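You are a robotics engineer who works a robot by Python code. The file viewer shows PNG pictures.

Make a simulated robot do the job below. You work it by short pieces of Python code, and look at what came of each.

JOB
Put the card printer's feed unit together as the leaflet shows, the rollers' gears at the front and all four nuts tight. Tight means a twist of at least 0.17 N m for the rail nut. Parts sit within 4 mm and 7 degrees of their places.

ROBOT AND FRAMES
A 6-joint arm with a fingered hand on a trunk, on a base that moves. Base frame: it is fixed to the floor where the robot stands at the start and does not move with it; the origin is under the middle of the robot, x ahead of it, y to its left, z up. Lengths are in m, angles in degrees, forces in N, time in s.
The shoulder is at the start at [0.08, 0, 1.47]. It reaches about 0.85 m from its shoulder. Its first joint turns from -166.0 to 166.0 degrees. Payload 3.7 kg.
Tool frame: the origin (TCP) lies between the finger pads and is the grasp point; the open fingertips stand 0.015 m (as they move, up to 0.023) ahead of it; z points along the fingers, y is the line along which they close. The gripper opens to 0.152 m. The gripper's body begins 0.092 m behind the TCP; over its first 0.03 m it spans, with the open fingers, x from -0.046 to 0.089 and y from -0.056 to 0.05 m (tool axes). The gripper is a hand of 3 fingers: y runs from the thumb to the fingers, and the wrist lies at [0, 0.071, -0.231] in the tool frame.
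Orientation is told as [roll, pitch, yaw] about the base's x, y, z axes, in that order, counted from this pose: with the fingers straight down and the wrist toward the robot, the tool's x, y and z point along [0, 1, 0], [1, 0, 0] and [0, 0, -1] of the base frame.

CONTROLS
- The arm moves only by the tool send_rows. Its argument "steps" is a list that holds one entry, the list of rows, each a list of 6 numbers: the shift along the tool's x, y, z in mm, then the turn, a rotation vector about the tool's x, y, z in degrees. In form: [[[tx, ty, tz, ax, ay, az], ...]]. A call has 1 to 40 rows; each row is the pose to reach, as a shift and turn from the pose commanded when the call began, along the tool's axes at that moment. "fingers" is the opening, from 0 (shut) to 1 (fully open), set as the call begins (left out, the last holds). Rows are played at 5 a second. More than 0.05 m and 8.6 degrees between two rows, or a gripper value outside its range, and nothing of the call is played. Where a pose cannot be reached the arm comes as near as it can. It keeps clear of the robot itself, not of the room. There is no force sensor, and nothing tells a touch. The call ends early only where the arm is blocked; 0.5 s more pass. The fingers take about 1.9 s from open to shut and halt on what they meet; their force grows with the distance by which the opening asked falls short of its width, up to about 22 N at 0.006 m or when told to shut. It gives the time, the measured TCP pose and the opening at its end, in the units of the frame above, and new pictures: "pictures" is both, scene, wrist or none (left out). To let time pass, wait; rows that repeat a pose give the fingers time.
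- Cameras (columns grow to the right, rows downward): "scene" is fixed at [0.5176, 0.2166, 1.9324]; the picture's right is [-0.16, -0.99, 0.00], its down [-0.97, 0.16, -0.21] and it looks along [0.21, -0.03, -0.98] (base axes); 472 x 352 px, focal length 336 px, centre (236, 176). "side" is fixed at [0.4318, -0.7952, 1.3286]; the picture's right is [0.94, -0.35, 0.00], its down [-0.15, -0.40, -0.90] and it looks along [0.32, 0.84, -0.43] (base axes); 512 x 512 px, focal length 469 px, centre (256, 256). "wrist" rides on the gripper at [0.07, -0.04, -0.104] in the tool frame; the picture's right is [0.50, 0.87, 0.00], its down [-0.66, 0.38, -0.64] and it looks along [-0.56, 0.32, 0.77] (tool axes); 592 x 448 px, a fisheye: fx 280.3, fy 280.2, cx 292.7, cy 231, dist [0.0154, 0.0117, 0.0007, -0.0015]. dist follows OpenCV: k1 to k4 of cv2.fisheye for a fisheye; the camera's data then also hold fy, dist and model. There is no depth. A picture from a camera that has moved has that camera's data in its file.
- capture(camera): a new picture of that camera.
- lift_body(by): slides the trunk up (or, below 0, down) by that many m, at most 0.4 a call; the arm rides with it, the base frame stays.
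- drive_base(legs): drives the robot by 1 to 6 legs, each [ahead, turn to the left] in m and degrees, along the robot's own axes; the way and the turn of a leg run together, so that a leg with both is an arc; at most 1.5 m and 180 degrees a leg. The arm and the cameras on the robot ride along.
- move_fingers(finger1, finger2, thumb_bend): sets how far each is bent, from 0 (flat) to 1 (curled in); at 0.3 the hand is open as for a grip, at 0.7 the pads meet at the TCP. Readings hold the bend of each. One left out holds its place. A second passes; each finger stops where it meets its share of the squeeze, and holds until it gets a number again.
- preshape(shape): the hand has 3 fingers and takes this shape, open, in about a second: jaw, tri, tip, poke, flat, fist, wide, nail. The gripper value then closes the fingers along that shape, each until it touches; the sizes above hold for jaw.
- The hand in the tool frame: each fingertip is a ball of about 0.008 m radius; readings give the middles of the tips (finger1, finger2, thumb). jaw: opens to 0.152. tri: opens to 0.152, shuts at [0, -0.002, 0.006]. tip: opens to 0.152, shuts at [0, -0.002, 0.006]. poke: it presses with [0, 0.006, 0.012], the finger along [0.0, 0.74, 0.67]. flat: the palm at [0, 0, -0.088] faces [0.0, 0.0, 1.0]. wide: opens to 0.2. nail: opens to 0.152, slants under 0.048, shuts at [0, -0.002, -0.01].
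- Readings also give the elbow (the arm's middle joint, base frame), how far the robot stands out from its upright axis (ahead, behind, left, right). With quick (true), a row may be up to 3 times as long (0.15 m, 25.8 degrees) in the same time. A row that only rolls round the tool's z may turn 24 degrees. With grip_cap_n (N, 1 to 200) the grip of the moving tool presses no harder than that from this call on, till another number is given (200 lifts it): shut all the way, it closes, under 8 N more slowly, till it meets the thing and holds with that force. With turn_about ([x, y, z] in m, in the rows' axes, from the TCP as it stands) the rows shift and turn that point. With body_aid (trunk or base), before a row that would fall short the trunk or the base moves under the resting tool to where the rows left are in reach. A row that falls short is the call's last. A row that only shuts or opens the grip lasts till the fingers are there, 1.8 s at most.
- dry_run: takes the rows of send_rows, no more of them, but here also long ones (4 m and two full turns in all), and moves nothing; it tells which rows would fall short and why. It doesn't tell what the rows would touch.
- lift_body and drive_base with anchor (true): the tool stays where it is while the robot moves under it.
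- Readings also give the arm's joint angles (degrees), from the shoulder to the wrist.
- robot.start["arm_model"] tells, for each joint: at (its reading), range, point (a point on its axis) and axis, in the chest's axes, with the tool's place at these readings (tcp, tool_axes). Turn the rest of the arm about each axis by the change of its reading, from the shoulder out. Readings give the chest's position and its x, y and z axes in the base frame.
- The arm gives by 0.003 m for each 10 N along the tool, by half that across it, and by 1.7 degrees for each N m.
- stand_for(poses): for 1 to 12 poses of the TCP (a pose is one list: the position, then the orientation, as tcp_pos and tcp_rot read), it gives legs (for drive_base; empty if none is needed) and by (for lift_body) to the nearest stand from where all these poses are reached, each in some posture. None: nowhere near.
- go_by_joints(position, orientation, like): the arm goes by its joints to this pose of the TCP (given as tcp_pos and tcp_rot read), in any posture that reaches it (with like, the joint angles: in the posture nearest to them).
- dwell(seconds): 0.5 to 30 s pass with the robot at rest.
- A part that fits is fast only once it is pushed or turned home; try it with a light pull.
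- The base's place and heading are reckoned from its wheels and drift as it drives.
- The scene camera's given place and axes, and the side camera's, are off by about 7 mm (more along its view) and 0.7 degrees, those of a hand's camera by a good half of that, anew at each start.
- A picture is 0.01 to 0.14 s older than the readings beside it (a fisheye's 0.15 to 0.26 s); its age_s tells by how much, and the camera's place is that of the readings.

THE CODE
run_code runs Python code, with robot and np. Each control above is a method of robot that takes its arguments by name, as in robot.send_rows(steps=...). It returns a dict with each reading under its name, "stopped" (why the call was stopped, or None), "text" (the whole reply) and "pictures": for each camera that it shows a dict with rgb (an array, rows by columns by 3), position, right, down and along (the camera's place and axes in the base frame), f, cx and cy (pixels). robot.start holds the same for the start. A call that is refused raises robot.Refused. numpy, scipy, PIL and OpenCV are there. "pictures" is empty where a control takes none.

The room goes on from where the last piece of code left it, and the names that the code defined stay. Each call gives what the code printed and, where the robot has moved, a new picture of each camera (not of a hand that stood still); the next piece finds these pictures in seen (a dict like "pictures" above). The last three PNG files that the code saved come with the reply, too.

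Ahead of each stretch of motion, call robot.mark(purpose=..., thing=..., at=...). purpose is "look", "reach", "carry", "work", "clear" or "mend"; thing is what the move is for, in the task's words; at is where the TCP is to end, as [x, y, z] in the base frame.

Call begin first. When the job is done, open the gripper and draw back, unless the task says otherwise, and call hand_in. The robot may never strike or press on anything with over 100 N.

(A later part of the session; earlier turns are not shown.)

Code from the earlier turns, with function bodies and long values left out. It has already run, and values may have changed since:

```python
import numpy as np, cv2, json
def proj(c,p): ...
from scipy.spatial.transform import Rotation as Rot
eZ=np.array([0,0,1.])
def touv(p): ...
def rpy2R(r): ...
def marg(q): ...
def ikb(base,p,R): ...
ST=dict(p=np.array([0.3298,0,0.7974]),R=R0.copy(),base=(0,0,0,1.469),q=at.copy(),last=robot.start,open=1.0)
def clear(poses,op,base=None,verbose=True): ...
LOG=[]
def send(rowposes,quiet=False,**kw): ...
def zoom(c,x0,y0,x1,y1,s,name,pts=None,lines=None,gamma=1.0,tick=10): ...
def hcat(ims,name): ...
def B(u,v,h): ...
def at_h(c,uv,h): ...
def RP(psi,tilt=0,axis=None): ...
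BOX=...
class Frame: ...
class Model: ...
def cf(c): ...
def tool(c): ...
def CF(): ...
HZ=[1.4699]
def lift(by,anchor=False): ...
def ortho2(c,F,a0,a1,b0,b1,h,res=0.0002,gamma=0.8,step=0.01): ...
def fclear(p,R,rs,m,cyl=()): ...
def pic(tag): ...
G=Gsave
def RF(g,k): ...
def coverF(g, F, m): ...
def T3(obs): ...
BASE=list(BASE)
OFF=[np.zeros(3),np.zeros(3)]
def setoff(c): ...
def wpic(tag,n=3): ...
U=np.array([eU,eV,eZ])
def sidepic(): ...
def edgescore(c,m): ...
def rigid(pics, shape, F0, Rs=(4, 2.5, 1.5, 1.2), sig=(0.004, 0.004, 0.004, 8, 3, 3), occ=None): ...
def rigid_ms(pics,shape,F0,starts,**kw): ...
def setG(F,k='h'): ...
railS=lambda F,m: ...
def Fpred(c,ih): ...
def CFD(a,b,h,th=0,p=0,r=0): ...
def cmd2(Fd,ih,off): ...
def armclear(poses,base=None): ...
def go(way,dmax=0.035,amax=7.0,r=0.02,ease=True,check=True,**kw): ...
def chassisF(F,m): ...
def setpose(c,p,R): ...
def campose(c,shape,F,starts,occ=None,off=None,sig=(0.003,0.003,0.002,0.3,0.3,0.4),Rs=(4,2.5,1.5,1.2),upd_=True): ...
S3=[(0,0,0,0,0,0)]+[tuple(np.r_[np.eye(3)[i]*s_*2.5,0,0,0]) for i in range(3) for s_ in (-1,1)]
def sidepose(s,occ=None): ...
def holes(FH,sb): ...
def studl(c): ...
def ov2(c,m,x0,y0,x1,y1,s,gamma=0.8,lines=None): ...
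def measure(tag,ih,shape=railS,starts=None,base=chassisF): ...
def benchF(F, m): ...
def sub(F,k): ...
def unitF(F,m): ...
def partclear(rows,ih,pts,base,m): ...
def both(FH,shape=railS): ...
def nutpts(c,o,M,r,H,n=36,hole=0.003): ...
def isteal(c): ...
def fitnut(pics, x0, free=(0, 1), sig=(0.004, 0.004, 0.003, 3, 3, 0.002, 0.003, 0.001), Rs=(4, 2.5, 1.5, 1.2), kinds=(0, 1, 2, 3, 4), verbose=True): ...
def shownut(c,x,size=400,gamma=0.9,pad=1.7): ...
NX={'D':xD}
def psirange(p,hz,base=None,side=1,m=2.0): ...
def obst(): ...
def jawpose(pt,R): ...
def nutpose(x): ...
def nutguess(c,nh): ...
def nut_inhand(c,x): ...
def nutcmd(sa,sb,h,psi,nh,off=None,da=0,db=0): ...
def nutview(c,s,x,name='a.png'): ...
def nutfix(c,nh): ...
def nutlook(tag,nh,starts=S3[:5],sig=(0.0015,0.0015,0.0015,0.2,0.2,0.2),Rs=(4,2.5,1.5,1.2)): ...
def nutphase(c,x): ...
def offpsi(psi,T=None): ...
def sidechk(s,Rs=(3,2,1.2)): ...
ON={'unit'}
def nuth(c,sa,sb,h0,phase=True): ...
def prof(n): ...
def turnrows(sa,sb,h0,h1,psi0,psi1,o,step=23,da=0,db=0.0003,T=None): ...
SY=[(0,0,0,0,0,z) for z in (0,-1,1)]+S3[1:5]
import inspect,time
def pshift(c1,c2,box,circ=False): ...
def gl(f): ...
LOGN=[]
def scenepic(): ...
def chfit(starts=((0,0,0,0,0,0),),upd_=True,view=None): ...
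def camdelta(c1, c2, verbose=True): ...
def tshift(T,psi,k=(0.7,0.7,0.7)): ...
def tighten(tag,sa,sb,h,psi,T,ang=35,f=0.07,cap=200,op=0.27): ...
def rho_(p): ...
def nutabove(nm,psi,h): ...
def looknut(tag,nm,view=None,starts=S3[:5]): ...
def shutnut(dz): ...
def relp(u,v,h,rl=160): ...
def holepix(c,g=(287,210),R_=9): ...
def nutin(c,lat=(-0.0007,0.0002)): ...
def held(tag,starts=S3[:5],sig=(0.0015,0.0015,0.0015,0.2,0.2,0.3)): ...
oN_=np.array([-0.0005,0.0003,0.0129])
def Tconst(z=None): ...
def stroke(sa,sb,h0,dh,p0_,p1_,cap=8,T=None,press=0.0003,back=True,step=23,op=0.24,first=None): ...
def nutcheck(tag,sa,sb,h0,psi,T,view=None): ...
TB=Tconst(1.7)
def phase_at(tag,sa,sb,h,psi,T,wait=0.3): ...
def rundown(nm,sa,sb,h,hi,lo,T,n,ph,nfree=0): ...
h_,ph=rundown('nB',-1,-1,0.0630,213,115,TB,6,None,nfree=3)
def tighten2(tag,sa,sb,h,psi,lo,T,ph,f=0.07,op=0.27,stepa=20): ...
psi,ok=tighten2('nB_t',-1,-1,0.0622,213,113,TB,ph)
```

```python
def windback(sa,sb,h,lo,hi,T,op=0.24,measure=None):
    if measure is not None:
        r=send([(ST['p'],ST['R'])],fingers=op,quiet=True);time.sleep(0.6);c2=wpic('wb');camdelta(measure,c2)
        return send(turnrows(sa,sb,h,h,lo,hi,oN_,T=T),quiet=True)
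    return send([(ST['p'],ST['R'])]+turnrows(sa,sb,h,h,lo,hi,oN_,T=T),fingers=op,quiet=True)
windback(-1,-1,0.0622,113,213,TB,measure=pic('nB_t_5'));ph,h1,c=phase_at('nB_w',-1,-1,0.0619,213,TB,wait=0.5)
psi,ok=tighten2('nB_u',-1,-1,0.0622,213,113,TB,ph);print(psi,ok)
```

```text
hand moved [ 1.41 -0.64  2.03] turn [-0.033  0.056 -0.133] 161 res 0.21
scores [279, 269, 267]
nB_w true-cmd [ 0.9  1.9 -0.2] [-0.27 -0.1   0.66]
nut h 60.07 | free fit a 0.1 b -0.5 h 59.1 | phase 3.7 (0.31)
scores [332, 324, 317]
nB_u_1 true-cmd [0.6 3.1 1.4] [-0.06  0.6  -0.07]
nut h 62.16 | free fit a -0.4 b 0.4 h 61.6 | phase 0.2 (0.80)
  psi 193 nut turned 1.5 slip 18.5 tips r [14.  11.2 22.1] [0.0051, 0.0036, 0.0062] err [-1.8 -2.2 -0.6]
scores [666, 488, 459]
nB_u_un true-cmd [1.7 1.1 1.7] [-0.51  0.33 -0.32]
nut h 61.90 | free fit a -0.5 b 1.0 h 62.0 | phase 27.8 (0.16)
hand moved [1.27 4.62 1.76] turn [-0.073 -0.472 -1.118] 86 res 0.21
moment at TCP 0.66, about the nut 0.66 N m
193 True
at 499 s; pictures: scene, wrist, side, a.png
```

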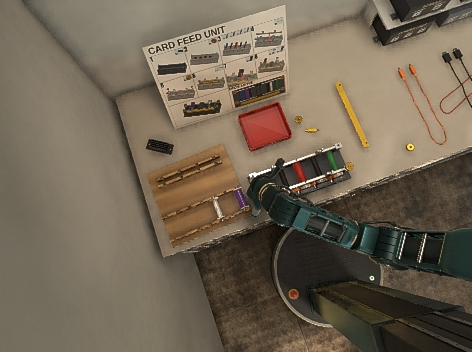

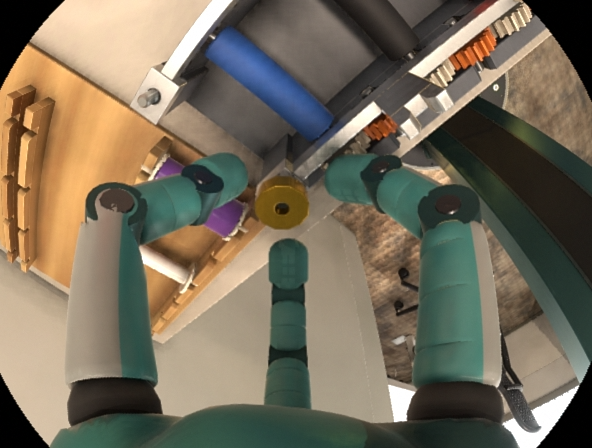

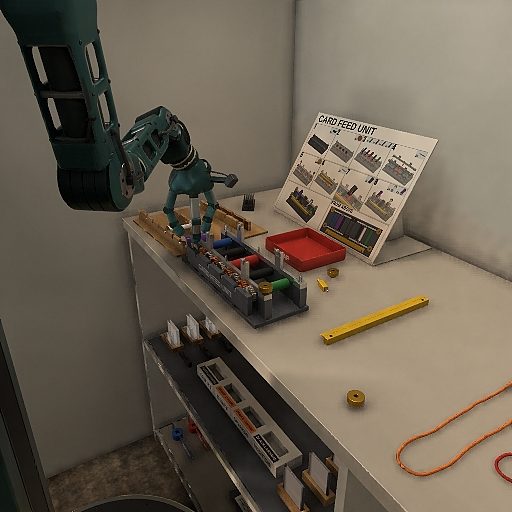

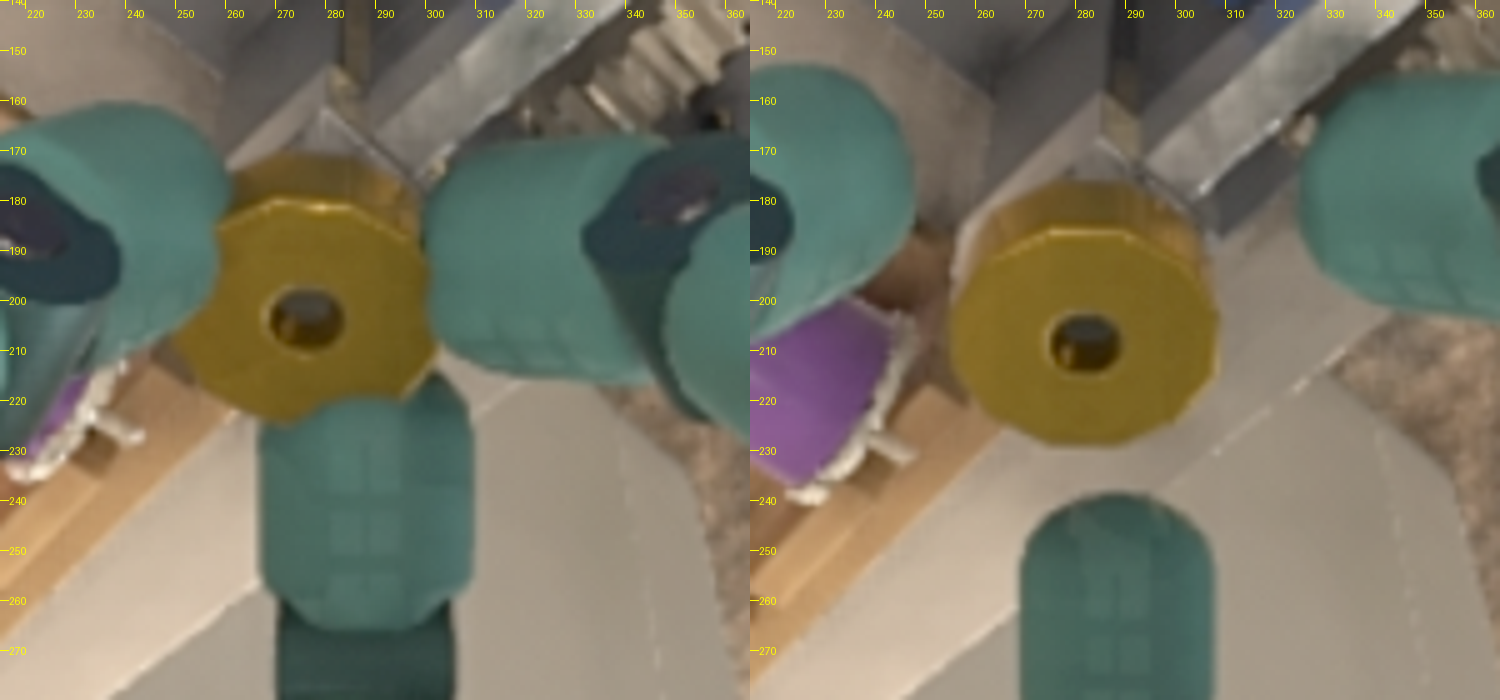

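```python
Fb=chfit([(0,0,0,0,0,0),(0,2,0,0,0,-1),(0,-2,0,0,0,1)])
SW2=[(a_,b_,0,0,0,t_) for a_ in (-3,0,3) for b_ in (-3,0,3) for t_ in (-1.5,0,1.5)]
for t,psi_ in (('nB_t_5',113),('wb',113),('nB_w',213),('nB_u_1',193),('nB_u_un',193)):
    c_=pic(t);campose(c_,benchF,CF(),SW2 if t in('nB_w','nB_u_1') else SY,off=offpsi(psi_,TB),sig=(0.003,0.003,0.0015,0.3,0.3,1.5),upd_=False);nuth(c_,-1,-1,0.0619)
camdelta(pic('nB_u_1'),pic('nB_u_un'))
for L in LOG[-4:]: print(L['time_s'],(U@(np.array(L['tcp_pos'])-L['cp'])*1000).round(1),np.degrees(U@Rot.from_matrix(rpy2R(L['tcp_rot'])@L['cR'].T).as_rotvec()).round(2))
```

```text
scores [832, 831, 829]
chassis u 0.59 v 2.39 th 0.14
scores [785, 782, 781, 781, 771, 604, 532]
nB_t_5 true-cmd [-0.   3.8  0.9] [-0.57 -0.15 -0.9 ]
nut h 61.86 | free fit a -0.1 b 0.4 h 61.7 | phase 2.7 (0.13)
scores [861, 860, 855, 837, 746, 696, 577]
wb true-cmd [1.  3.4 2.8] [-0.61 -0.03 -0.91]
nut h 61.85 | free fit a -0.7 b 0.8 h 60.8 | phase 5.9 (0.11)
scores [455, 447, 439, 398, 396, 383, 371, 362, 352, 331, 325, 315, 313, 309, 299, 294, 294, 294, 285, 277, 276, 260, 235, 232, 226, 215, 212]
nB_w true-cmd [1.5 2.8 1.3] [-0.14  0.7  -3.07]
nut h 61.16 | free fit a -0.6 b -1.1 h 58.9 | phase 0.3 (0.50)
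scores [734, 719, 690, 648, 612, 572, 444, 443, 406, 379, 378, 372, 337, 328, 326, 323, 300, 299, 281, 276, 265, 264, 260, 259, 251, 251, 244]
nB_u_1 true-cmd [ 0.7 -1.   1.5] [-0.79  0.6   0.99]
nut h 62.28 | free fit a -0.4 b 0.3 h 61.8 | phase 26.1 (0.14)
scores [752, 734, 726, 723, 631, 485, 484]
nB_u_un true-cmd [3.  3.1 3.7] [-0.83  1.   -0.12]
nut h 62.66 | free fit a 1.3 b 0.6 h 63.9 | phase 28.3 (0.16)
hand moved [1.15 4.66 1.66] turn [-0.068 -0.486 -1.108] 87 res 0.2
493.1 [-1.   2.   2.1] [ 0.02  0.29 -0.21]
494.7 [-0.2 -5.7  1. ] [-0.59  0.16 -0.32]
497.4 [-1.8 -2.2 -0.6] [-0.2   0.71  1.09]
498.7 [-2.   2.6  1.5] [-0.2   0.3  -0.02]
at 499 s; pictures: none, as the robot has not moved
```

```python
s=sidepic();sc=scenepic();cw=pic('nA_t2_un')
hcat([zoom(s,260,220,355,300,7,None,gamma=0.7),zoom(sc,232,95,325,160,7,None,gamma=0.7),zoom(cw,150,240,280,395,4,None,gamma=0.7)],'a.png')
```

```text
at 499 s; pictures: a.png
```

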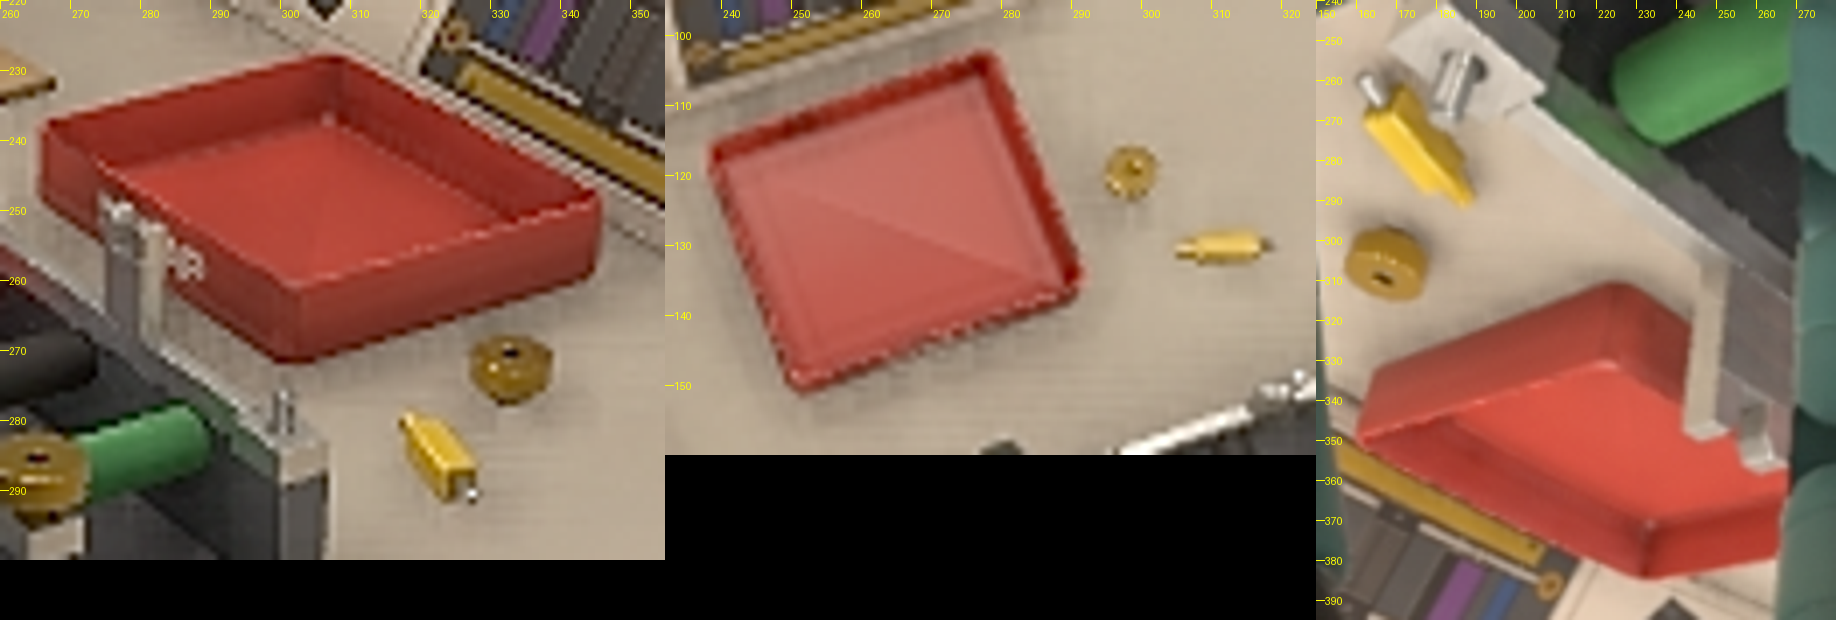

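```python
tA=T3([(s,(302.5,261.3)),(sc,(291.5,135.5))]);tB=T3([(s,(345.8,248.5)),(sc,(278.5,102.0))]);tC=T3([(s,(265.7,237.8)),(sc,(250.5,151.5))])
for uv_ in ((302.5,272),(344.5,259)): print('bottom',(at_h(cf(s),uv_,G['bz'])*1000).round(1))
for uv_ in ((310,259.2),(340,250.2)): print('rim',(at_h(cf(s),uv_,tA[2])*1000).round(1))
for uv_ in ((289.5,129),(281.5,108)): print('rim sc',(at_h(cf(sc),uv_,tA[2])*1000).round(1))
pA=T3([(s,(317.5,280)),(sc,(304.5,130.8))]);pB=T3([(s,(327.5,290.5)),(sc,(318.5,129.8))])
xD=fitnut([s,sc],NX['D'][:3],free=(0,1))
ortho2(cf(sc),Frame(0,0,0),-0.02,0.14,0.08,0.28,0.0,res=0.00025).save('a.png')
```

```text
[ 27.8 133.1  22.3] [1.2 1.2]
[ 28.9 256.7  23.9] [0.9 0.9]
[-118.3  129.6   22.7] [3.4 3.4]
bottom [ 26.5 137.   -5. ]
bottom [ 25.4 257.8  -5. ]
rim [ 28.  154.7  22.3]
rim [ 26.7 240.4  22.3]
rim sc [ 29.3 155.5  22.3]
rim sc [ 31.5 234.4  22.3]
[ 79.9 137.4   0.6] [1.1 1.1]
[126.1 125.3   1.5] [0.1 0.1]
nut [ 75.21 181.22  -0.97   0.     0.    12.     9.3    3.5 ] [60, 60]
at 499 s; pictures: a.png
```

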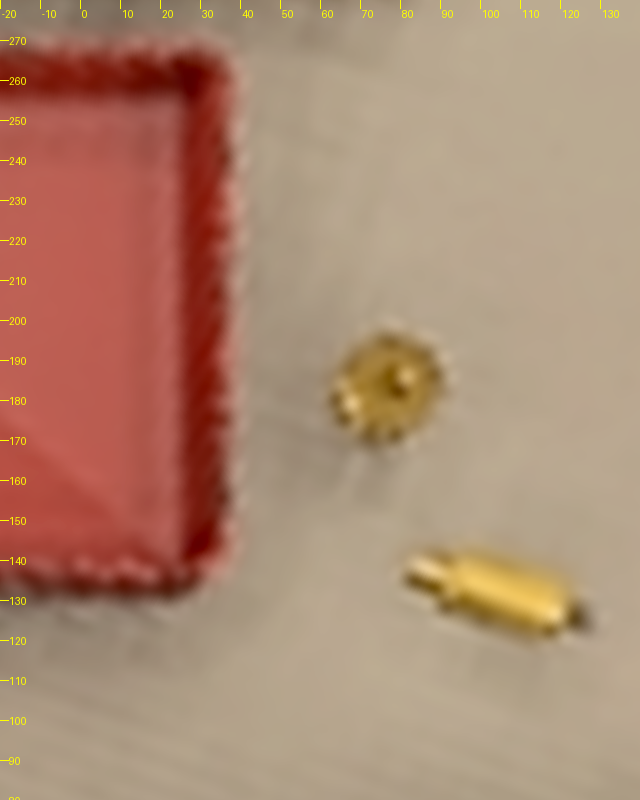

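```python
def obst():
    m=unitF(CF(),Model())
    for sa in (-1,1):
        for sb in (-1,1): m.box(CF(),sa*0.145-0.003,sa*0.145+0.003,sb*G['bw']-0.003,sb*G['bw']+0.003,0,0.069)
    for sa,sb in NUTS: m.box(CF(),sa*0.145-0.012,sa*0.145+0.012,sb*G['bw']-0.012,sb*G['bw']+0.012,0.06,0.0715)
    m.box(Frame(0,0,0),-0.121,0.032,0.128,0.262,-0.005,0.025);m.box(Frame(0,0,0),0.078,0.128,0.118,0.143,-0.005,0.008)
    if 'cover' in ON: coverF(G,RF(G,'cv_'),m)
    return m
NUTS=[(1,-1),(-1,-1)];m_=obst();NX['D']=xD
for psi_ in range(115,180,5):
    p_=B(NX['D'][0],NX['D'][1],G['bz']+0.0172);R_=RP(psi_);q_=ikb((*BASE[:3],HZ[0]),p_-OFF[0],R_)
    print(psi_,None if q_ is None else (round(marg(q_)),round(q_[3])),fclear(p_,R_,[0.027]*3,m_),fclear(p_,R_,[0.0245]*3,m_))
    if q_ is not None: clear([(p_,R_)],0.24)
```

```text
115 None {'box': [0.1, -1.5, 41.1]} {'box': [1.1, -0.7, 40.1]}
120 (24, 26) {'box': [-1.4, -3.3, 43.2]} {'box': [-0.3, -2.4, 42.0]}
clear {'bench': -0.003, 'tray': -0.011}
qmin [-22.  38.   0.  30. -44. -63. -88.] qmax [-22.  38.   0.  30. -44. -63. -88.] nan 0 maxstep 0
125 (30, 32) {'box': [-1.8, -5.0, 45.2]} {'box': [-0.6, -3.7, 43.8]}
clear {'bench': -0.003, 'tray': -0.011}
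qmin [-21.  35.   0.  35. -43. -62. -94.] qmax [-21.  35.   0.  35. -43. -62. -94.] nan 0 maxstep 0
130 (35, 37) {'box': [-1.5, -6.4, 47.1]} {'box': [-0.4, -4.9, 45.5]}
clear {'bench': -0.003, 'tray': -0.011}
qmin [-21.  33.   0.  39. -42. -60. -99.] qmax [-21.  33.   0.  39. -42. -60. -99.] nan 0 maxstep 0
135 (38, 40) {'box': [-1.1, -7.5, 48.8]} {'box': [0.1, -5.9, 47.0]}
clear {'bench': -0.003, 'tray': -0.011}
qmin [ -21.   32.    0.   43.  -40.  -57. -105.] qmax [ -21.   32.    0.   43.  -40.  -57. -105.] nan 0 maxstep 0
140 (41, 43) {'box': [-0.6, -8.3, 50.4]} {'box': [0.7, -6.7, 48.5]}
clear {'bench': -0.003, 'tray': -0.011}
qmin [ -20.   30.    0.   46.  -38.  -55. -111.] qmax [ -20.   30.    0.   46.  -38.  -55. -111.] nan 0 maxstep 0
145 (44, 46) {'box': [0.2, -8.8, 50.2]} {'box': [1.4, -7.2, 48.8]}
clear {'bench': -0.003, 'tray': -0.011, 'leaf': 0.058}
qmin [ -20.   29.    0.   48.  -36.  -53. -117.] qmax [ -20.   29.    0.   48.  -36.  -53. -117.] nan 0 maxstep 0
150 (46, 48) {'box': [1.3, -9.0, 48.2]} {'box': [2.4, -7.3, 47.0]}
clear {'bench': -0.003, 'tray': -0.011, 'leaf': 0.056}
qmin [ -19.   28.    0.   50.  -33.  -50. -124.] qmax [ -19.   28.    0.   50.  -33.  -50. -124.] nan 0 maxstep 0
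155 (43, 50) {'box': [2.6, -8.8, 46.1]} {'box': [3.6, -7.2, 45.1]}
clear {'bench': -0.003, 'tray': -0.011, 'leaf': 0.055}
qmin [ -18.   27.    0.   52.  -30.  -48. -130.] qmax [ -18.   27.    0.   52.  -30.  -48. -130.] nan 0 maxstep 0
160 (36, 51) {'box': [4.0, -8.3, 43.9]} {'box': [4.8, -6.7, 43.1]}
clear {'bench': -0.003, 'tray': -0.011, 'leaf': 0.054}
qmin [ -18.   26.    0.   53.  -26.  -46. -137.] qmax [ -18.   26.    0.   53.  -26.  -46. -137.] nan 0 maxstep 0
165 (28, 53) {'box': [5.7, -7.5, 41.7]} {'box': [6.3, -5.9, 41.1]}
clear {'bench': -0.003, 'tray': -0.011, 'leaf': 0.053}
qmin [ -17.   25.    0.   54.  -22.  -44. -145.] qmax [ -17.   25.    0.   54.  -22.  -44. -145.] nan 0 maxstep 0
170 (20, 54) {'box': [7.5, -6.4, 39.4]} {'box': [8.0, -4.9, 39.0]}
clear {'bench': -0.003, 'tray': -0.011, 'leaf': 0.052}
qmin [ -16.   25.    0.   55.  -17.  -43. -153.] qmax [ -16.   25.    0.   55.  -17.  -43. -153.] nan 0 maxstep 0
175 (12, 54) {'box': [9.5, -5.0, 36.7]} {'box': [10.1, -3.7, 36.6]}
clear {'bench': -0.003, 'tray': -0.011, 'leaf': 0.052}
qmin [ -15.   24.    0.   56.  -12.  -41. -161.] qmax [ -15.   24.    0.   56.  -12.  -41. -161.] nan 0 maxstep 0
at 499 s; pictures: none, as the robot has not moved
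```

```python
for psi_ in range(80,112,4):
    p_=B(NX['D'][0],NX['D'][1],G['bz']+0.0172);R_=RP(psi_);out=[]
    for hz in (1.43,1.41,1.39):
        q_=ikb((*BASE[:3],hz),p_-OFF[0],R_);out.append(None if q_ is None else (round(marg(q_)),round(q_[3])))
    print(psi_,out,fclear(p_,R_,[0.027]*3,m_),fclear(p_,R_,[0.0245]*3,m_),fclear(p_,R_,[0.018]*3,m_))
print(BOX,HZ)
```

```text
80 [None, (23, 25), (17, 38)] {'box': [5.5, 18.4, 23.6]} {'box': [6.3, 18.8, 23.7]} {'box': [8.5, 20.0, 24.1]}
84 [None, (24, 31), (18, 41)] {'box': [7.8, 15.6, 26.1]} {'box': [8.6, 16.1, 26.2]} {'box': [10.5, 17.4, 26.3]}
88 [None, (24, 35), (19, 44)] {'box': [10.3, 12.9, 28.4]} {'box': [11.0, 13.5, 28.5]} {'box': [12.7, 15.0, 28.6]}
92 [(25, 27), (25, 39), (20, 47)] {'box': [11.8, 10.3, 30.6]} {'box': [12.0, 11.0, 30.5]} {'box': [12.7, 12.7, 30.3]}
96 [(30, 32), (26, 42), (22, 50)] {'box': [9.7, 7.8, 32.5]} {'box': [9.9, 8.6, 32.3]} {'box': [10.8, 10.5, 31.6]}
100 [(33, 37), (28, 46), (23, 52)] {'box': [7.5, 5.5, 34.4]} {'box': [7.9, 6.3, 34.0]} {'box': [9.0, 8.5, 32.8]}
104 [(34, 40), (29, 48), (25, 55)] {'box': [5.3, 3.4, 36.3]} {'box': [5.9, 4.2, 35.6]} {'box': [7.2, 6.6, 34.1]}
108 [(35, 43), (31, 51), (27, 57)] {'box': [3.3, 1.4, 38.1]} {'box': [3.9, 2.3, 37.3]} {'box': [5.5, 4.8, 35.3]}
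{'bench': ([-0.485, -0.1, -0.9], [1, 0.49, 0]), 'wall': ([-1, -2, -1], [-0.492, 2, 2]), 'back': ([-1, 0.49, -1], [2, 1, 2]), 'chassis': ([-0.16, -0.069, 0], [0.16, 0.049, 0.068]), 'rack': ([-0.475, -0.07, 0], [-0.185, 0.04, 0.042]), 'irack': ([-0.445, 0.11, 0], [-0.22, 0.155, 0.037]), 'head': ([-0.43, 0.21, 0], [-0.345, 0.275, 0.04]), 'tray': ([-0.115, 0.1, 0], [0.047, 0.245, 0.033]), 'boxes': ([0.42, 0.33, 0], [1, 0.49, 0.2]), 'railB': ([-0.086, 0.034, 0], [0.086, 0.042, 0.091]), 'cover': ([0.242, 0.015, 0], [0.262, 0.263, 0.008]), 'railF': ([-0.086, -0.042, 0], [0.086, -0.034, 0.091])} [np.float64(1.477042797525246)]
at 499 s; pictures: none, as the robot has not moved
```

```python
BOX['tray']=([-0.121,0.128,0],[0.032,0.262,0.025])
OFF[0]=np.array([2.0,-0.5,0.5])@U/1000;OFF[1]=np.radians(np.array([-0.6,0.2,-0.3])@U)
robot.mark(purpose="reach",thing="third rail nut",at=[float(v) for v in nutabove('D',92,0.0115)[0]])
g_=nutabove('D',92,0.048+0.055)
way=[(ST['p']+eZ*0.05,RP(188)),(B(-0.06,0.05,0.135),RP(145)),(B(0.05,0.16,0.125),RP(100)),g_]
r=go(way,r=0.03,fingers=0.25,dmax=0.04,amax=8)
r=lift(-0.055);time.sleep(0.5)
c,x=looknut('nD_low','D','a.png',starts=S3+[(3,3,0,0,0,0),(-3,3,0,0,0,0),(3,-3,0,0,0,0),(-3,-3,0,0,0,0)])
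```

```text
t 502.2 stop None err [ 3.   0.5 -1.1] rot 0.53 open 0.0364 bend [0.6, 0.6, 0.61] q [-21.8, 39.0, 0.0, 49.1, -39.0, -95.5, -79.6] hz 1.4734
t 503.4 stop None err [ 2.3  0.4 -0.4] rot 0.53 open 0.0364 bend [0.6, 0.6, 0.61] q [-21.8, 39.1, 0.0, 48.4, -39.1, -94.9, -79.3] hz 1.4222
scores [147, 140, 137, 123, 78, 76, 76, 74, 73, 69, 64]
nD_low true-cmd [ 1.9 -0.8  6.6] [-0.78  0.38 -0.14]
nut [ 72.38 181.2   -0.97   0.     0.    12.     9.3    3.5 ] [34]
nut in tool [-0.5  2.5 56.1] ball h over bench 54.1
at 503 s; pictures: scene, wrist, side, a.png
```

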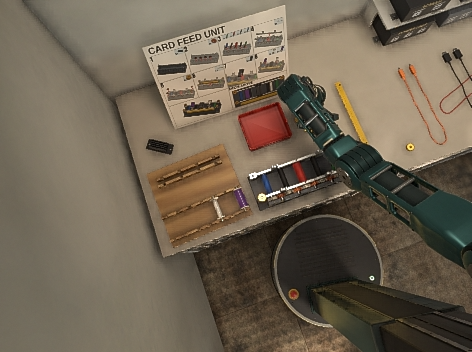

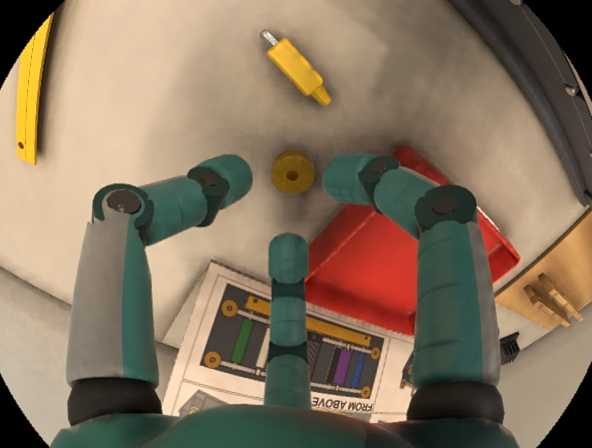

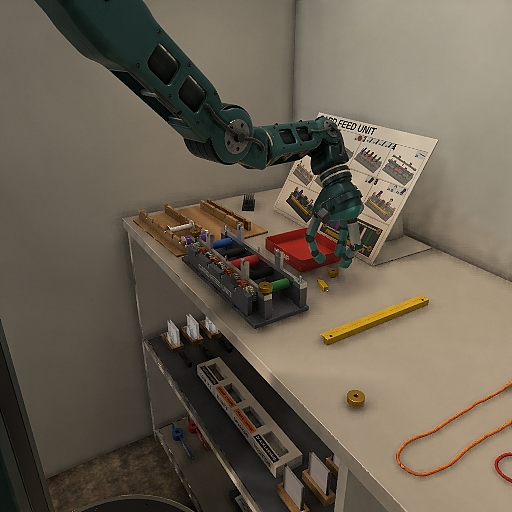

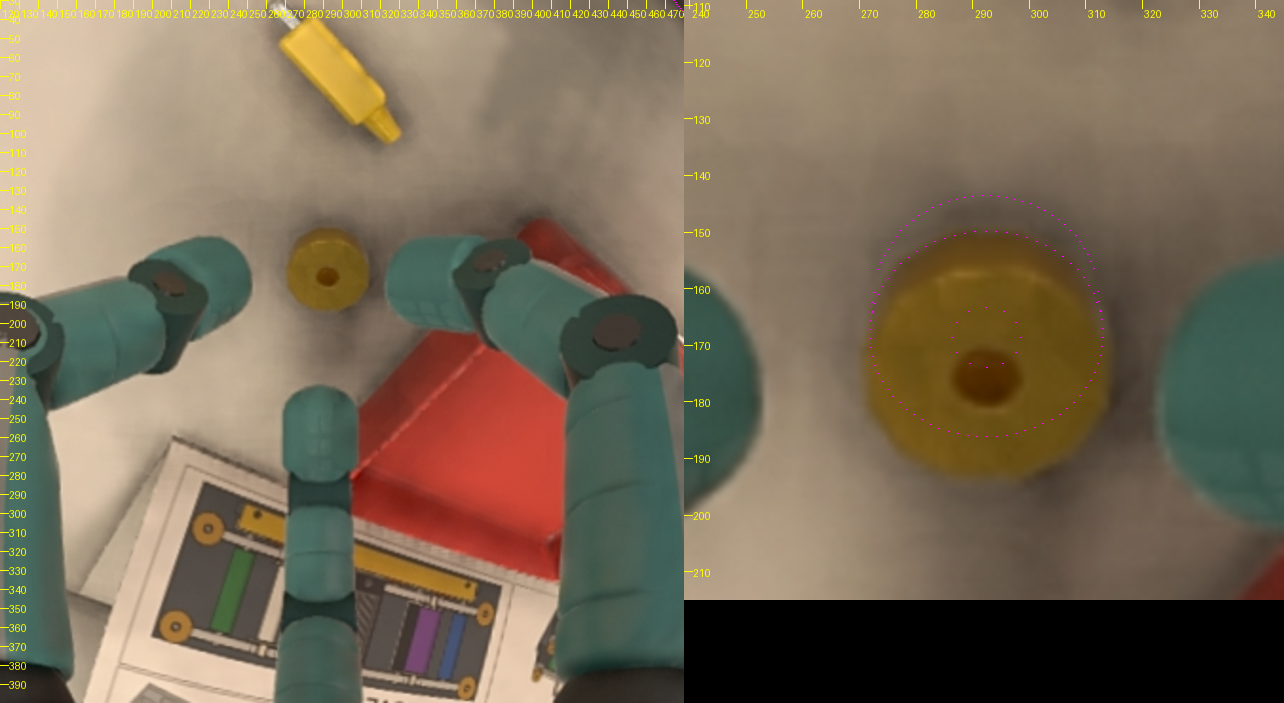

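```python
def nutrel(c,g):
    p_=c['cp']+OFF[0];R_=Rot.from_rotvec(OFF[1]).as_matrix()@c['cR'];setpose(c,p_,R_);cc_=cf(c)
    X=at_h(cc_,g,-0.001+0.0093);x=fitnut([c],[X[0],X[1],-0.001],free=(0,1),Rs=(3,2,1.2),verbose=False)
    o=np.array(cc_['position']);out=[]
    for dz in (-0.004,-0.002,0,0.002,0.004):
        X=at_h(cc_,proj(cc_,np.array([B(*x[:3])+eZ*0.0093]))[0],-0.001+0.0093+dz);x2=fitnut([c],[X[0],X[1],-0.001+dz],free=(0,1,2),Rs=(2,1.2,1.2),sig=(0.006,0.006,0.006,2,2,0,0,0),verbose=False);out.append(x2[:3])
    print((np.array(out)*1000).round(1).tolist());x[:3]=np.median(out,0);print('nut in tool',(R_.T@(B(*x[:3])-p_)*1000).round(1));return x
OFF[0]=np.array([2.0,-0.5,0.5])@U/1000;OFF[1]=np.radians(np.array([-0.6,0.2,-0.3])@U)
x=nutrel(c,(292.3,175.8))
for t in ('nB_low','nB_down'):
    c_=dict(pic(t));c_['cp']=tool(c_)[0]-OFF[0];c_['cR']=Rot.from_rotvec(-OFF[1]).as_matrix()@tool(c_)[1]
    try: nutrel(c_,holepix(c_,(283,180) if t=='nB_low' else (287,207),7))
    except Exception as e: print(e)
s=sidepic();p_,R_=tool(c);hcat([shownut(c,x,600,pad=2.2),zoom(s,295,225,365,295,9,None,gamma=0.7,pts=proj(cf(s),np.array([p_+R_@np.array(t) for t in ST['last']['fingertips']])))],'a.png')
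```

```text
[[72.1, 182.8, -0.8], [72.1, 182.7, -0.7], [72.1, 182.7, -0.7], [72.1, 182.8, -0.8], [72.1, 182.7, -0.8]]
nut in tool [-1.6  3.  49.8]
[[290.3, -44.9, -2.5], [290.8, -45.1, -1.3], [290.8, -45.1, -1.3], [290.8, -45.1, -1.2], [290.9, -45.1, -1.0]]
nut in tool [-2.7 -1.5 41.6]
[[290.6, -46.0, -3.2], [291.8, -46.4, -0.9], [291.8, -46.4, -0.9], [291.9, -46.4, -0.9], [291.9, -46.4, -0.9]]
nut in tool [-0.2 -0.1 14.4]
at 503 s; pictures: a.png
```

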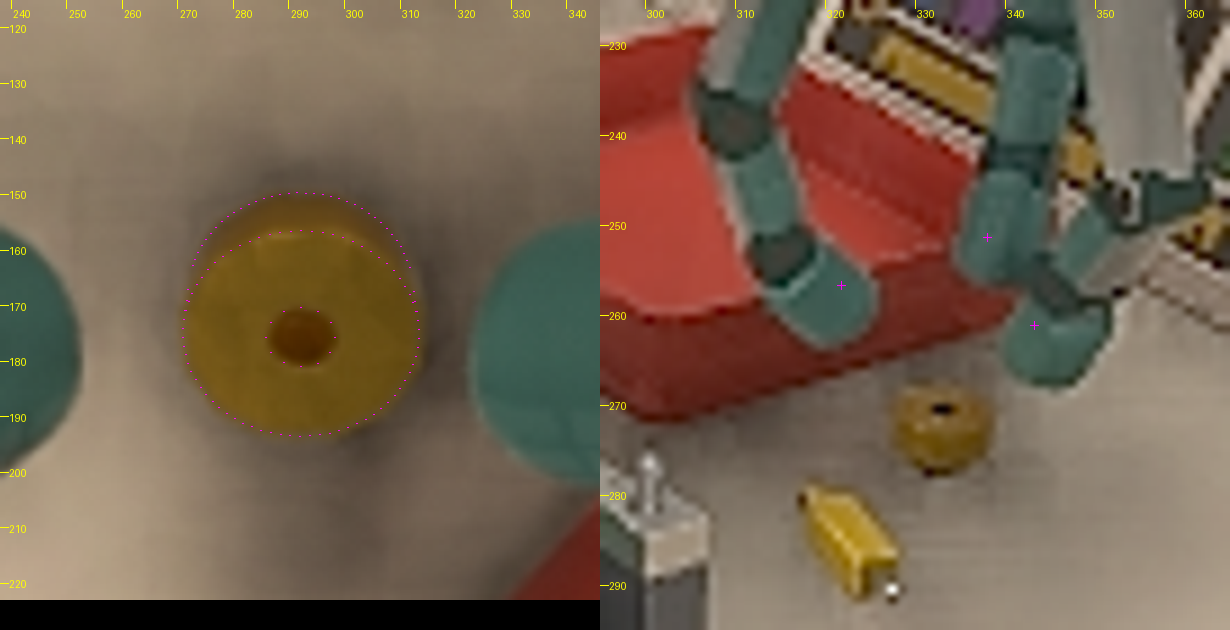

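```python
NX['D']=x
r=go([nutabove('D',92,0.030),nutabove('D',92,0.0122)],dmax=0.012,r=0.01);time.sleep(0.6)
c=wpic('nD_down');g=holepix(c,(287,207),7);print(g);x=nutrel(c,g)
s=sidepic();p_,R_=tool(c);hcat([shownut(c,x,600,pad=2.2),zoom(s,295,235,365,305,9,None,gamma=0.7)],'a.png')
```

```text
t 504.9 stop None err [ 2.4  1.2 -0.7] rot 0.44 open 0.0366 bend [0.6, 0.6, 0.61] q [-22.2, 44.0, 0.0, 30.5, -39.1, -85.1, -70.7] hz 1.4222
[286.5706 207.9668]
[[72.8, 182.7, 0.3], [72.8, 182.6, 0.3], [72.9, 182.3, 0.8], [73.0, 182.1, 0.9], [73.4, 181.4, 1.8]]
nut in tool [ 0.5 -0.7 12.4]
at 505 s; pictures: scene, wrist, side, a.png
```

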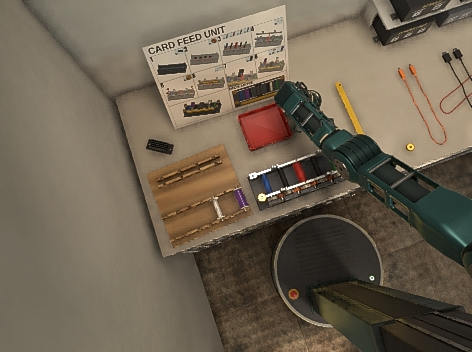

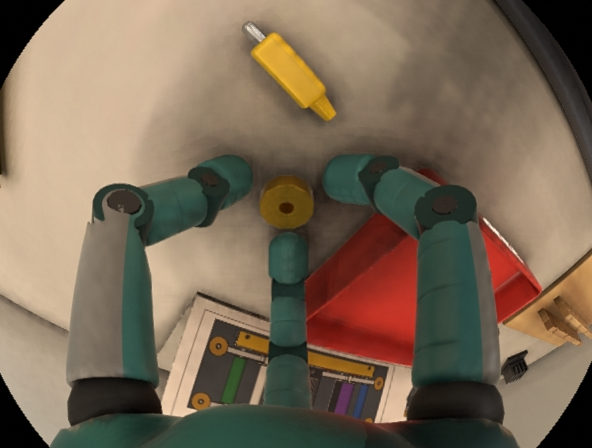

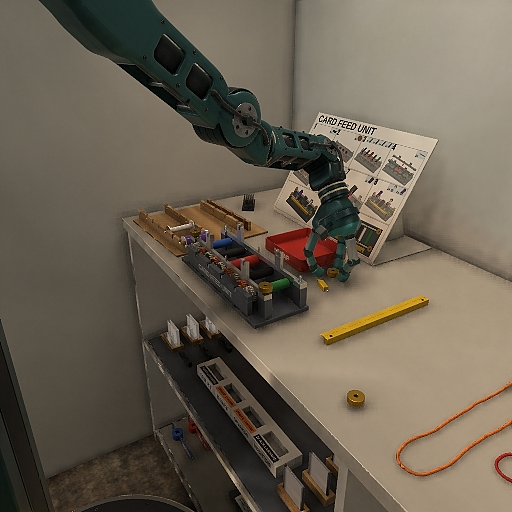

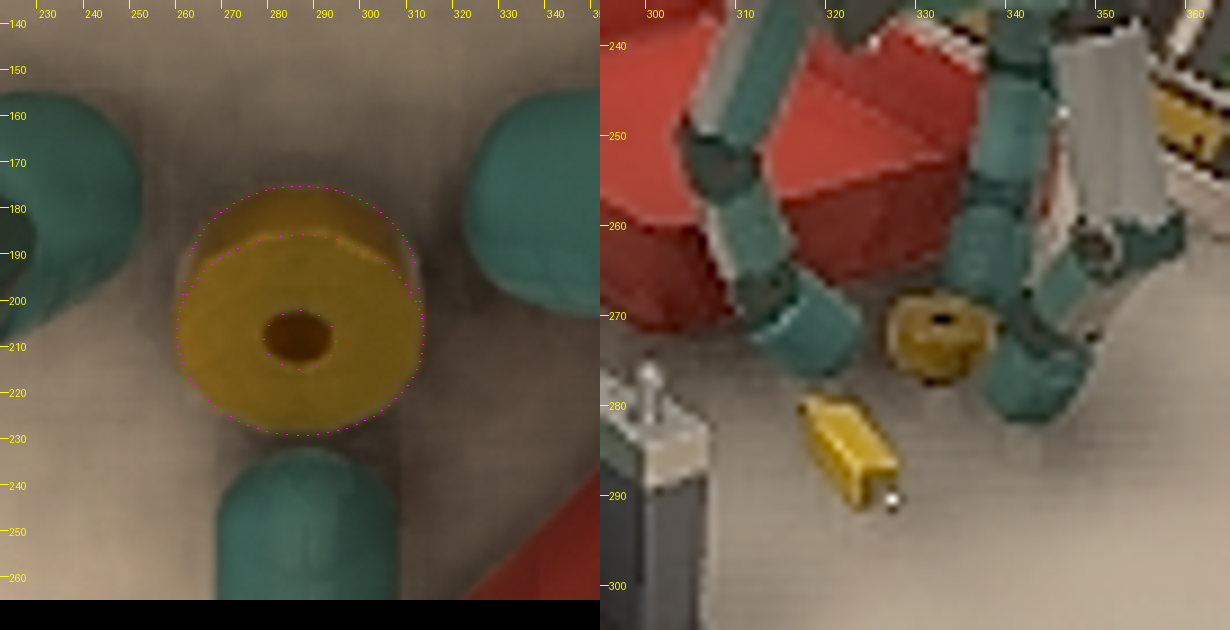

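```python
r=shutnut(0.0)
c=wpic('nD_shut');setpose(c,c['cp']+OFF[0],Rot.from_rotvec(OFF[1]).as_matrix()@c['cR']);nh,q=nutin(c)
OFF[0]=np.array([1.0,3.2,1.3])@U/1000;OFF[1]=np.radians(np.array([-0.3,0.4,-0.5])@U)
goal=nutcmd(-1,1,0.0785,205,nh)
robot.mark(purpose="carry",thing="third rail nut",at=[float(v) for v in nutcmd(-1,1,0.0645,205,nh)[0]])
r=lift(0.055)
way=[(B(0.05,0.16,0.115),RP(105)),(B(-0.06,0.08,0.135),RP(165)),(goal[0]+eZ*0.035,RP(202)),goal]
r=go(way,r=0.03,amax=8,dmax=lambda p: 0.012 if (touv(p)[0]<-0.12 and touv(p)[2]<0.11) else 0.04)
c,nh,q=held('nD_over',starts=S3+[(3,3,0,0,0,0),(-3,3,0,0,0,0),(3,-3,0,0,0,0),(-3,-3,0,0,0,0)],sig=(0.003,0.003,0.002,0.3,0.3,0.4))
hcat([ov2(c,benchF(CF(),Model()),120,30,480,400,1.9),zoom(c,235,150,345,250,6,None,gamma=0.7)],'a.png')
```

```text
t 506.1 stop None err [ 2.6  0.9 -1. ] rot 0.22 open 0.0191 bend [0.64, 0.65, 0.65] q [-22.2, 44.0, 0.0, 30.5, -39.2, -85.1, -70.7] hz 1.4222
[[0.0163, 0.0104, 0.0067], [-0.0147, 0.0095, 0.006], [0.0005, -0.0168, 0.0059]]
nD_shut hole px [291.99 210.67] in hand [ 0.4  2.  13. ] vs stud a -75.0 b 141.6 h 1.1
t 507.4 stop None err [ 2.9  1.4 -2.3] rot 0.56 open 0.0191 bend [0.64, 0.66, 0.66] q [-22.2, 43.7, 0.0, 31.0, -39.0, -85.2, -70.9] hz 1.4758
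t 511.4 stop None err [1.2 2.8 0.8] rot 0.32 open 0.0186 bend [0.64, 0.66, 0.66] q [-48.2, 13.0, 0.0, 89.7, -10.5, -64.1, -164.1] hz 1.4762
scores [724, 722, 721, 718, 717, 689, 628, 597, 394, 381, 326]
nD_over true-cmd [1.3 3.2 1.1] [-0.55  0.26 -0.34]
nD_over hole px [292.91 211.08] in hand [ 0.6  2.3 12.7] vs stud a 0.7 b -0.3 h 78.7
at 511 s; pictures: scene, wrist, side, a.png
```

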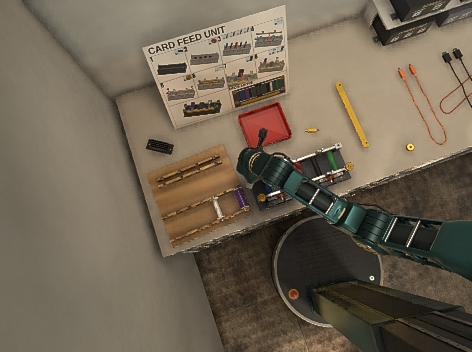

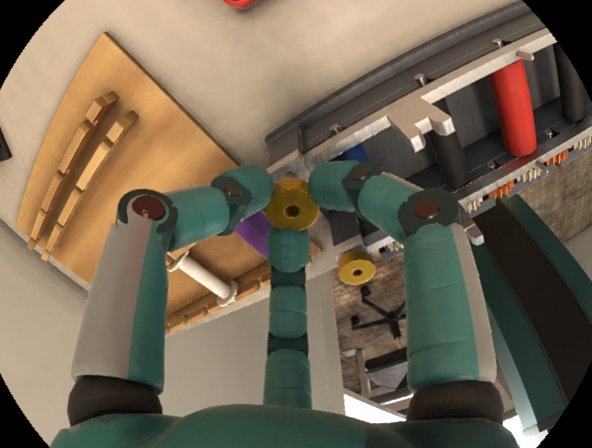

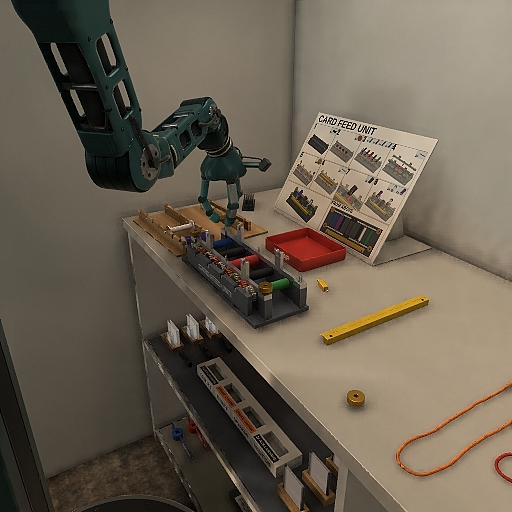

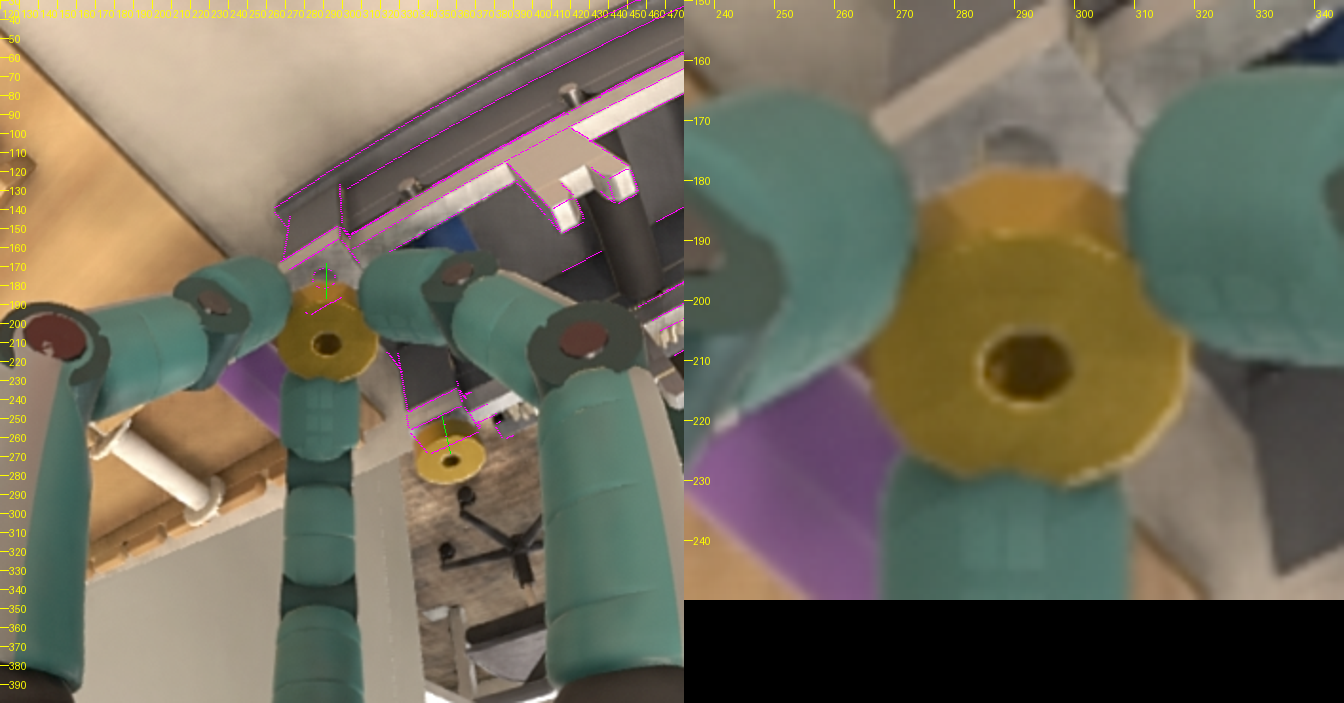

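```python
r=go([nutcmd(-1,1,0.0750,205,nh),nutcmd(-1,1,0.0708,205,nh)],dmax=0.0025,r=0.001)
c,nh2,q=held('nD_b')
if q[2]<0.0725 and abs(nh2[0][2]-nh[0][2])<0.001:
    r=go([nutcmd(-1,1,0.0640,205,nh2)],dmax=0.0025);c,nh3,q=held('nD_c')
hcat([zoom(pic(t),235,150,345,250,5.5,None,gamma=0.7) for t in ['nD_over','nD_b',c['tag']]],'a.png')
```

```text
t 512.9 stop None err [ 2.3  2.6 -1.7] rot 0.45 open 0.019 bend [0.64, 0.66, 0.65] q [-48.3, 12.6, 0.0, 88.1, -11.1, -61.4, -163.3] hz 1.4762
scores [734, 733, 676, 614, 415]
nD_b true-cmd [ 1.3  3.3 -0.9] [-0.38  0.45 -0.3 ]
nD_b hole px [292.59 210.73] in hand [ 0.5  2.2 12.9] vs stud a -0.2 b 0.3 h 68.4
t 514.4 stop None err [ 2.   2.3 -0.1] rot 0.5 open 0.0195 bend [0.64, 0.66, 0.65] q [-48.3, 13.0, 0.0, 86.8, -11.0, -61.2, -163.3] hz 1.4762
scores [737, 735, 675, 645, 464]
nD_c true-cmd [ 1.4  3.6 -0.2] [-0.58  0.29 -0.3 ]
nD_c hole px [292.45 209.87] in hand [ 0.8  2.  13.2] vs stud a 0.2 b 0.5 h 64.5
at 514 s; pictures: scene, wrist, side, a.png
```

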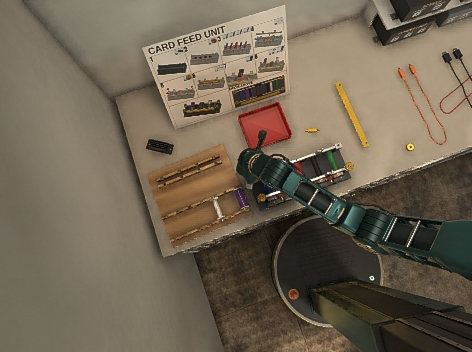

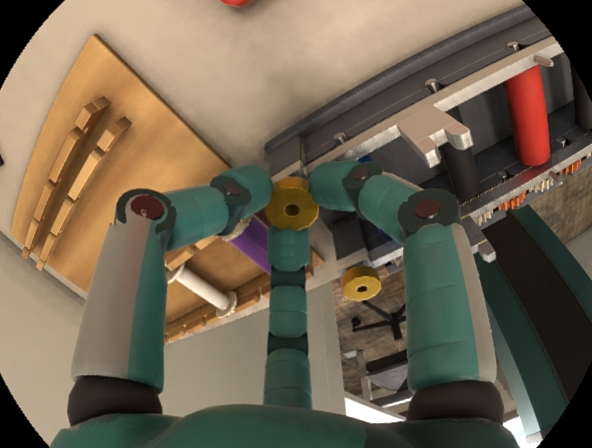

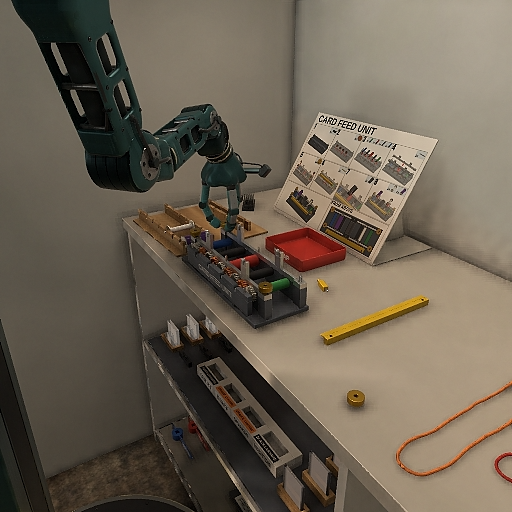

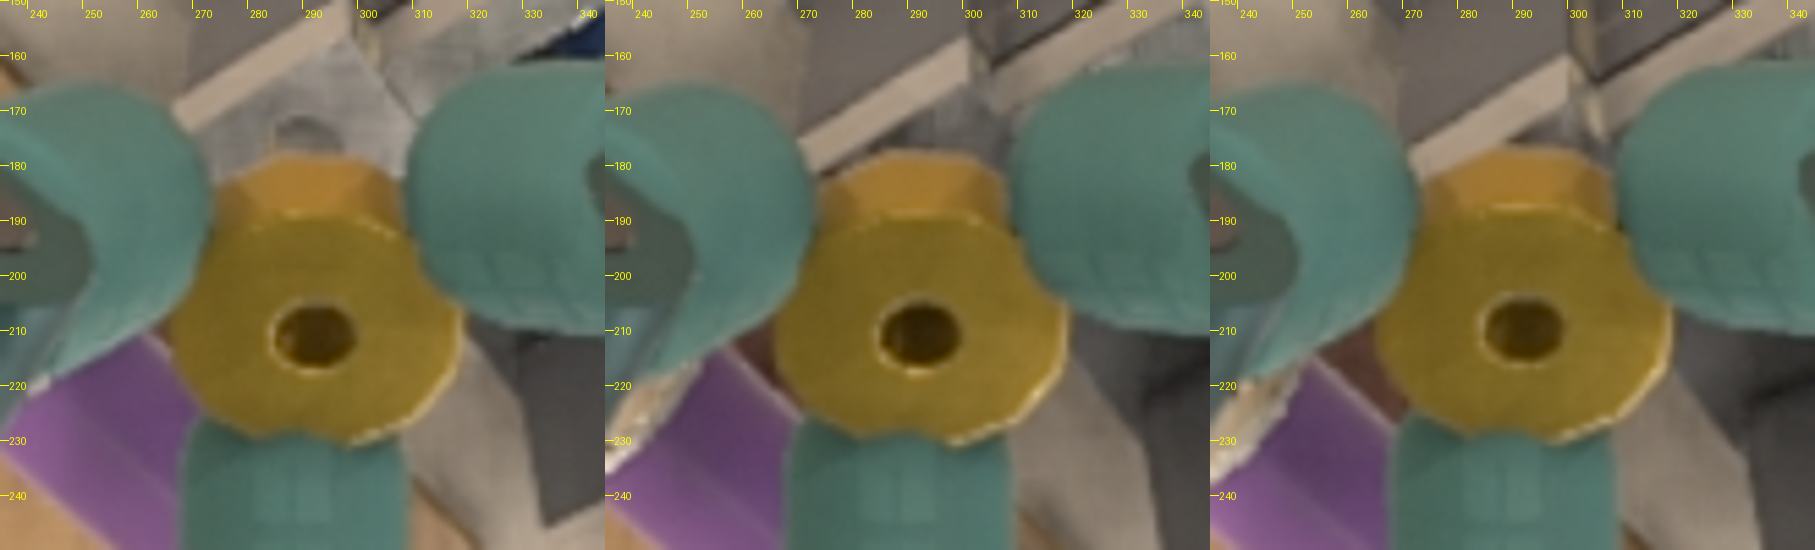

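```python
m_=obst();print(min(min(fclear(CF()(-0.145,G['bw'],0.0752),RP(p_),[0.027]*3,m_)['box']) for p_ in range(76,207,4)))
TD=Tconst(-0.3)
for k_ in TD: TD[k_][3:]=[-0.45,0.3,-0.4]
robot.mark(purpose="work",thing="third rail nut (back left)",at=[float(v) for v in ST['p']])
oS=oN_.copy();oN_=np.array([0.0006,0.0021,0.0131])
r=send(turnrows(-1,1,0.0640,0.0637,205,79,oN_,T=TD,step=16),grip_cap_n=8);oN_=oS
r=send([(ST['p'],ST['R'])]+turnrows(-1,1,0.0641,0.0641,79,205,oN_,T=TD,step=20),fingers=0.24) if False else None
r=send([(ST['p'],ST['R'])],fingers=0.24,quiet=True)
rows_=turnrows(-1,1,0.0641,0.0641,79,205,oN_,T=TD);rows_=[turnrows(-1,1,0.0641,0.0641,79,85,oN_,T=TD)[-1]]+turnrows(-1,1,0.0641,0.0641,85,205,oN_,T=TD);r=send(rows_)
c,x,hb,h2=nutcheck('nD1',-1,1,0.0642,205,TD,view='a.png')
```

```text
4.0
t 516.7 stop None err [3.5 0.9 0.8] rot 0.55 open 0.0197 bend [0.65, 0.65, 0.65] q [-51.2, 38.2, 0.0, 44.3, -25.0, -114.3, -39.4] hz 1.4748
t 520.0 stop None err [0.2 0.7 1.4] rot 0.33 open 0.0363 bend [0.61, 0.6, 0.61] q [-48.3, 12.3, 0.0, 87.8, -11.1, -61.0, -163.5] hz 1.4757
scores [790, 790, 789, 788, 731, 642, 435]
nD1 true-cmd [1.2 3.3 0.7] [-0.41  0.27 -0.37]
nut h 63.25 | free fit a -0.5 b 0.6 h 63.4 | phase 3.0 (0.12)
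stud axis in tool [-0.3  0.1 14.8] hole px [288.6 208.2]
at 520 s; pictures: scene, wrist, side, a.png
```

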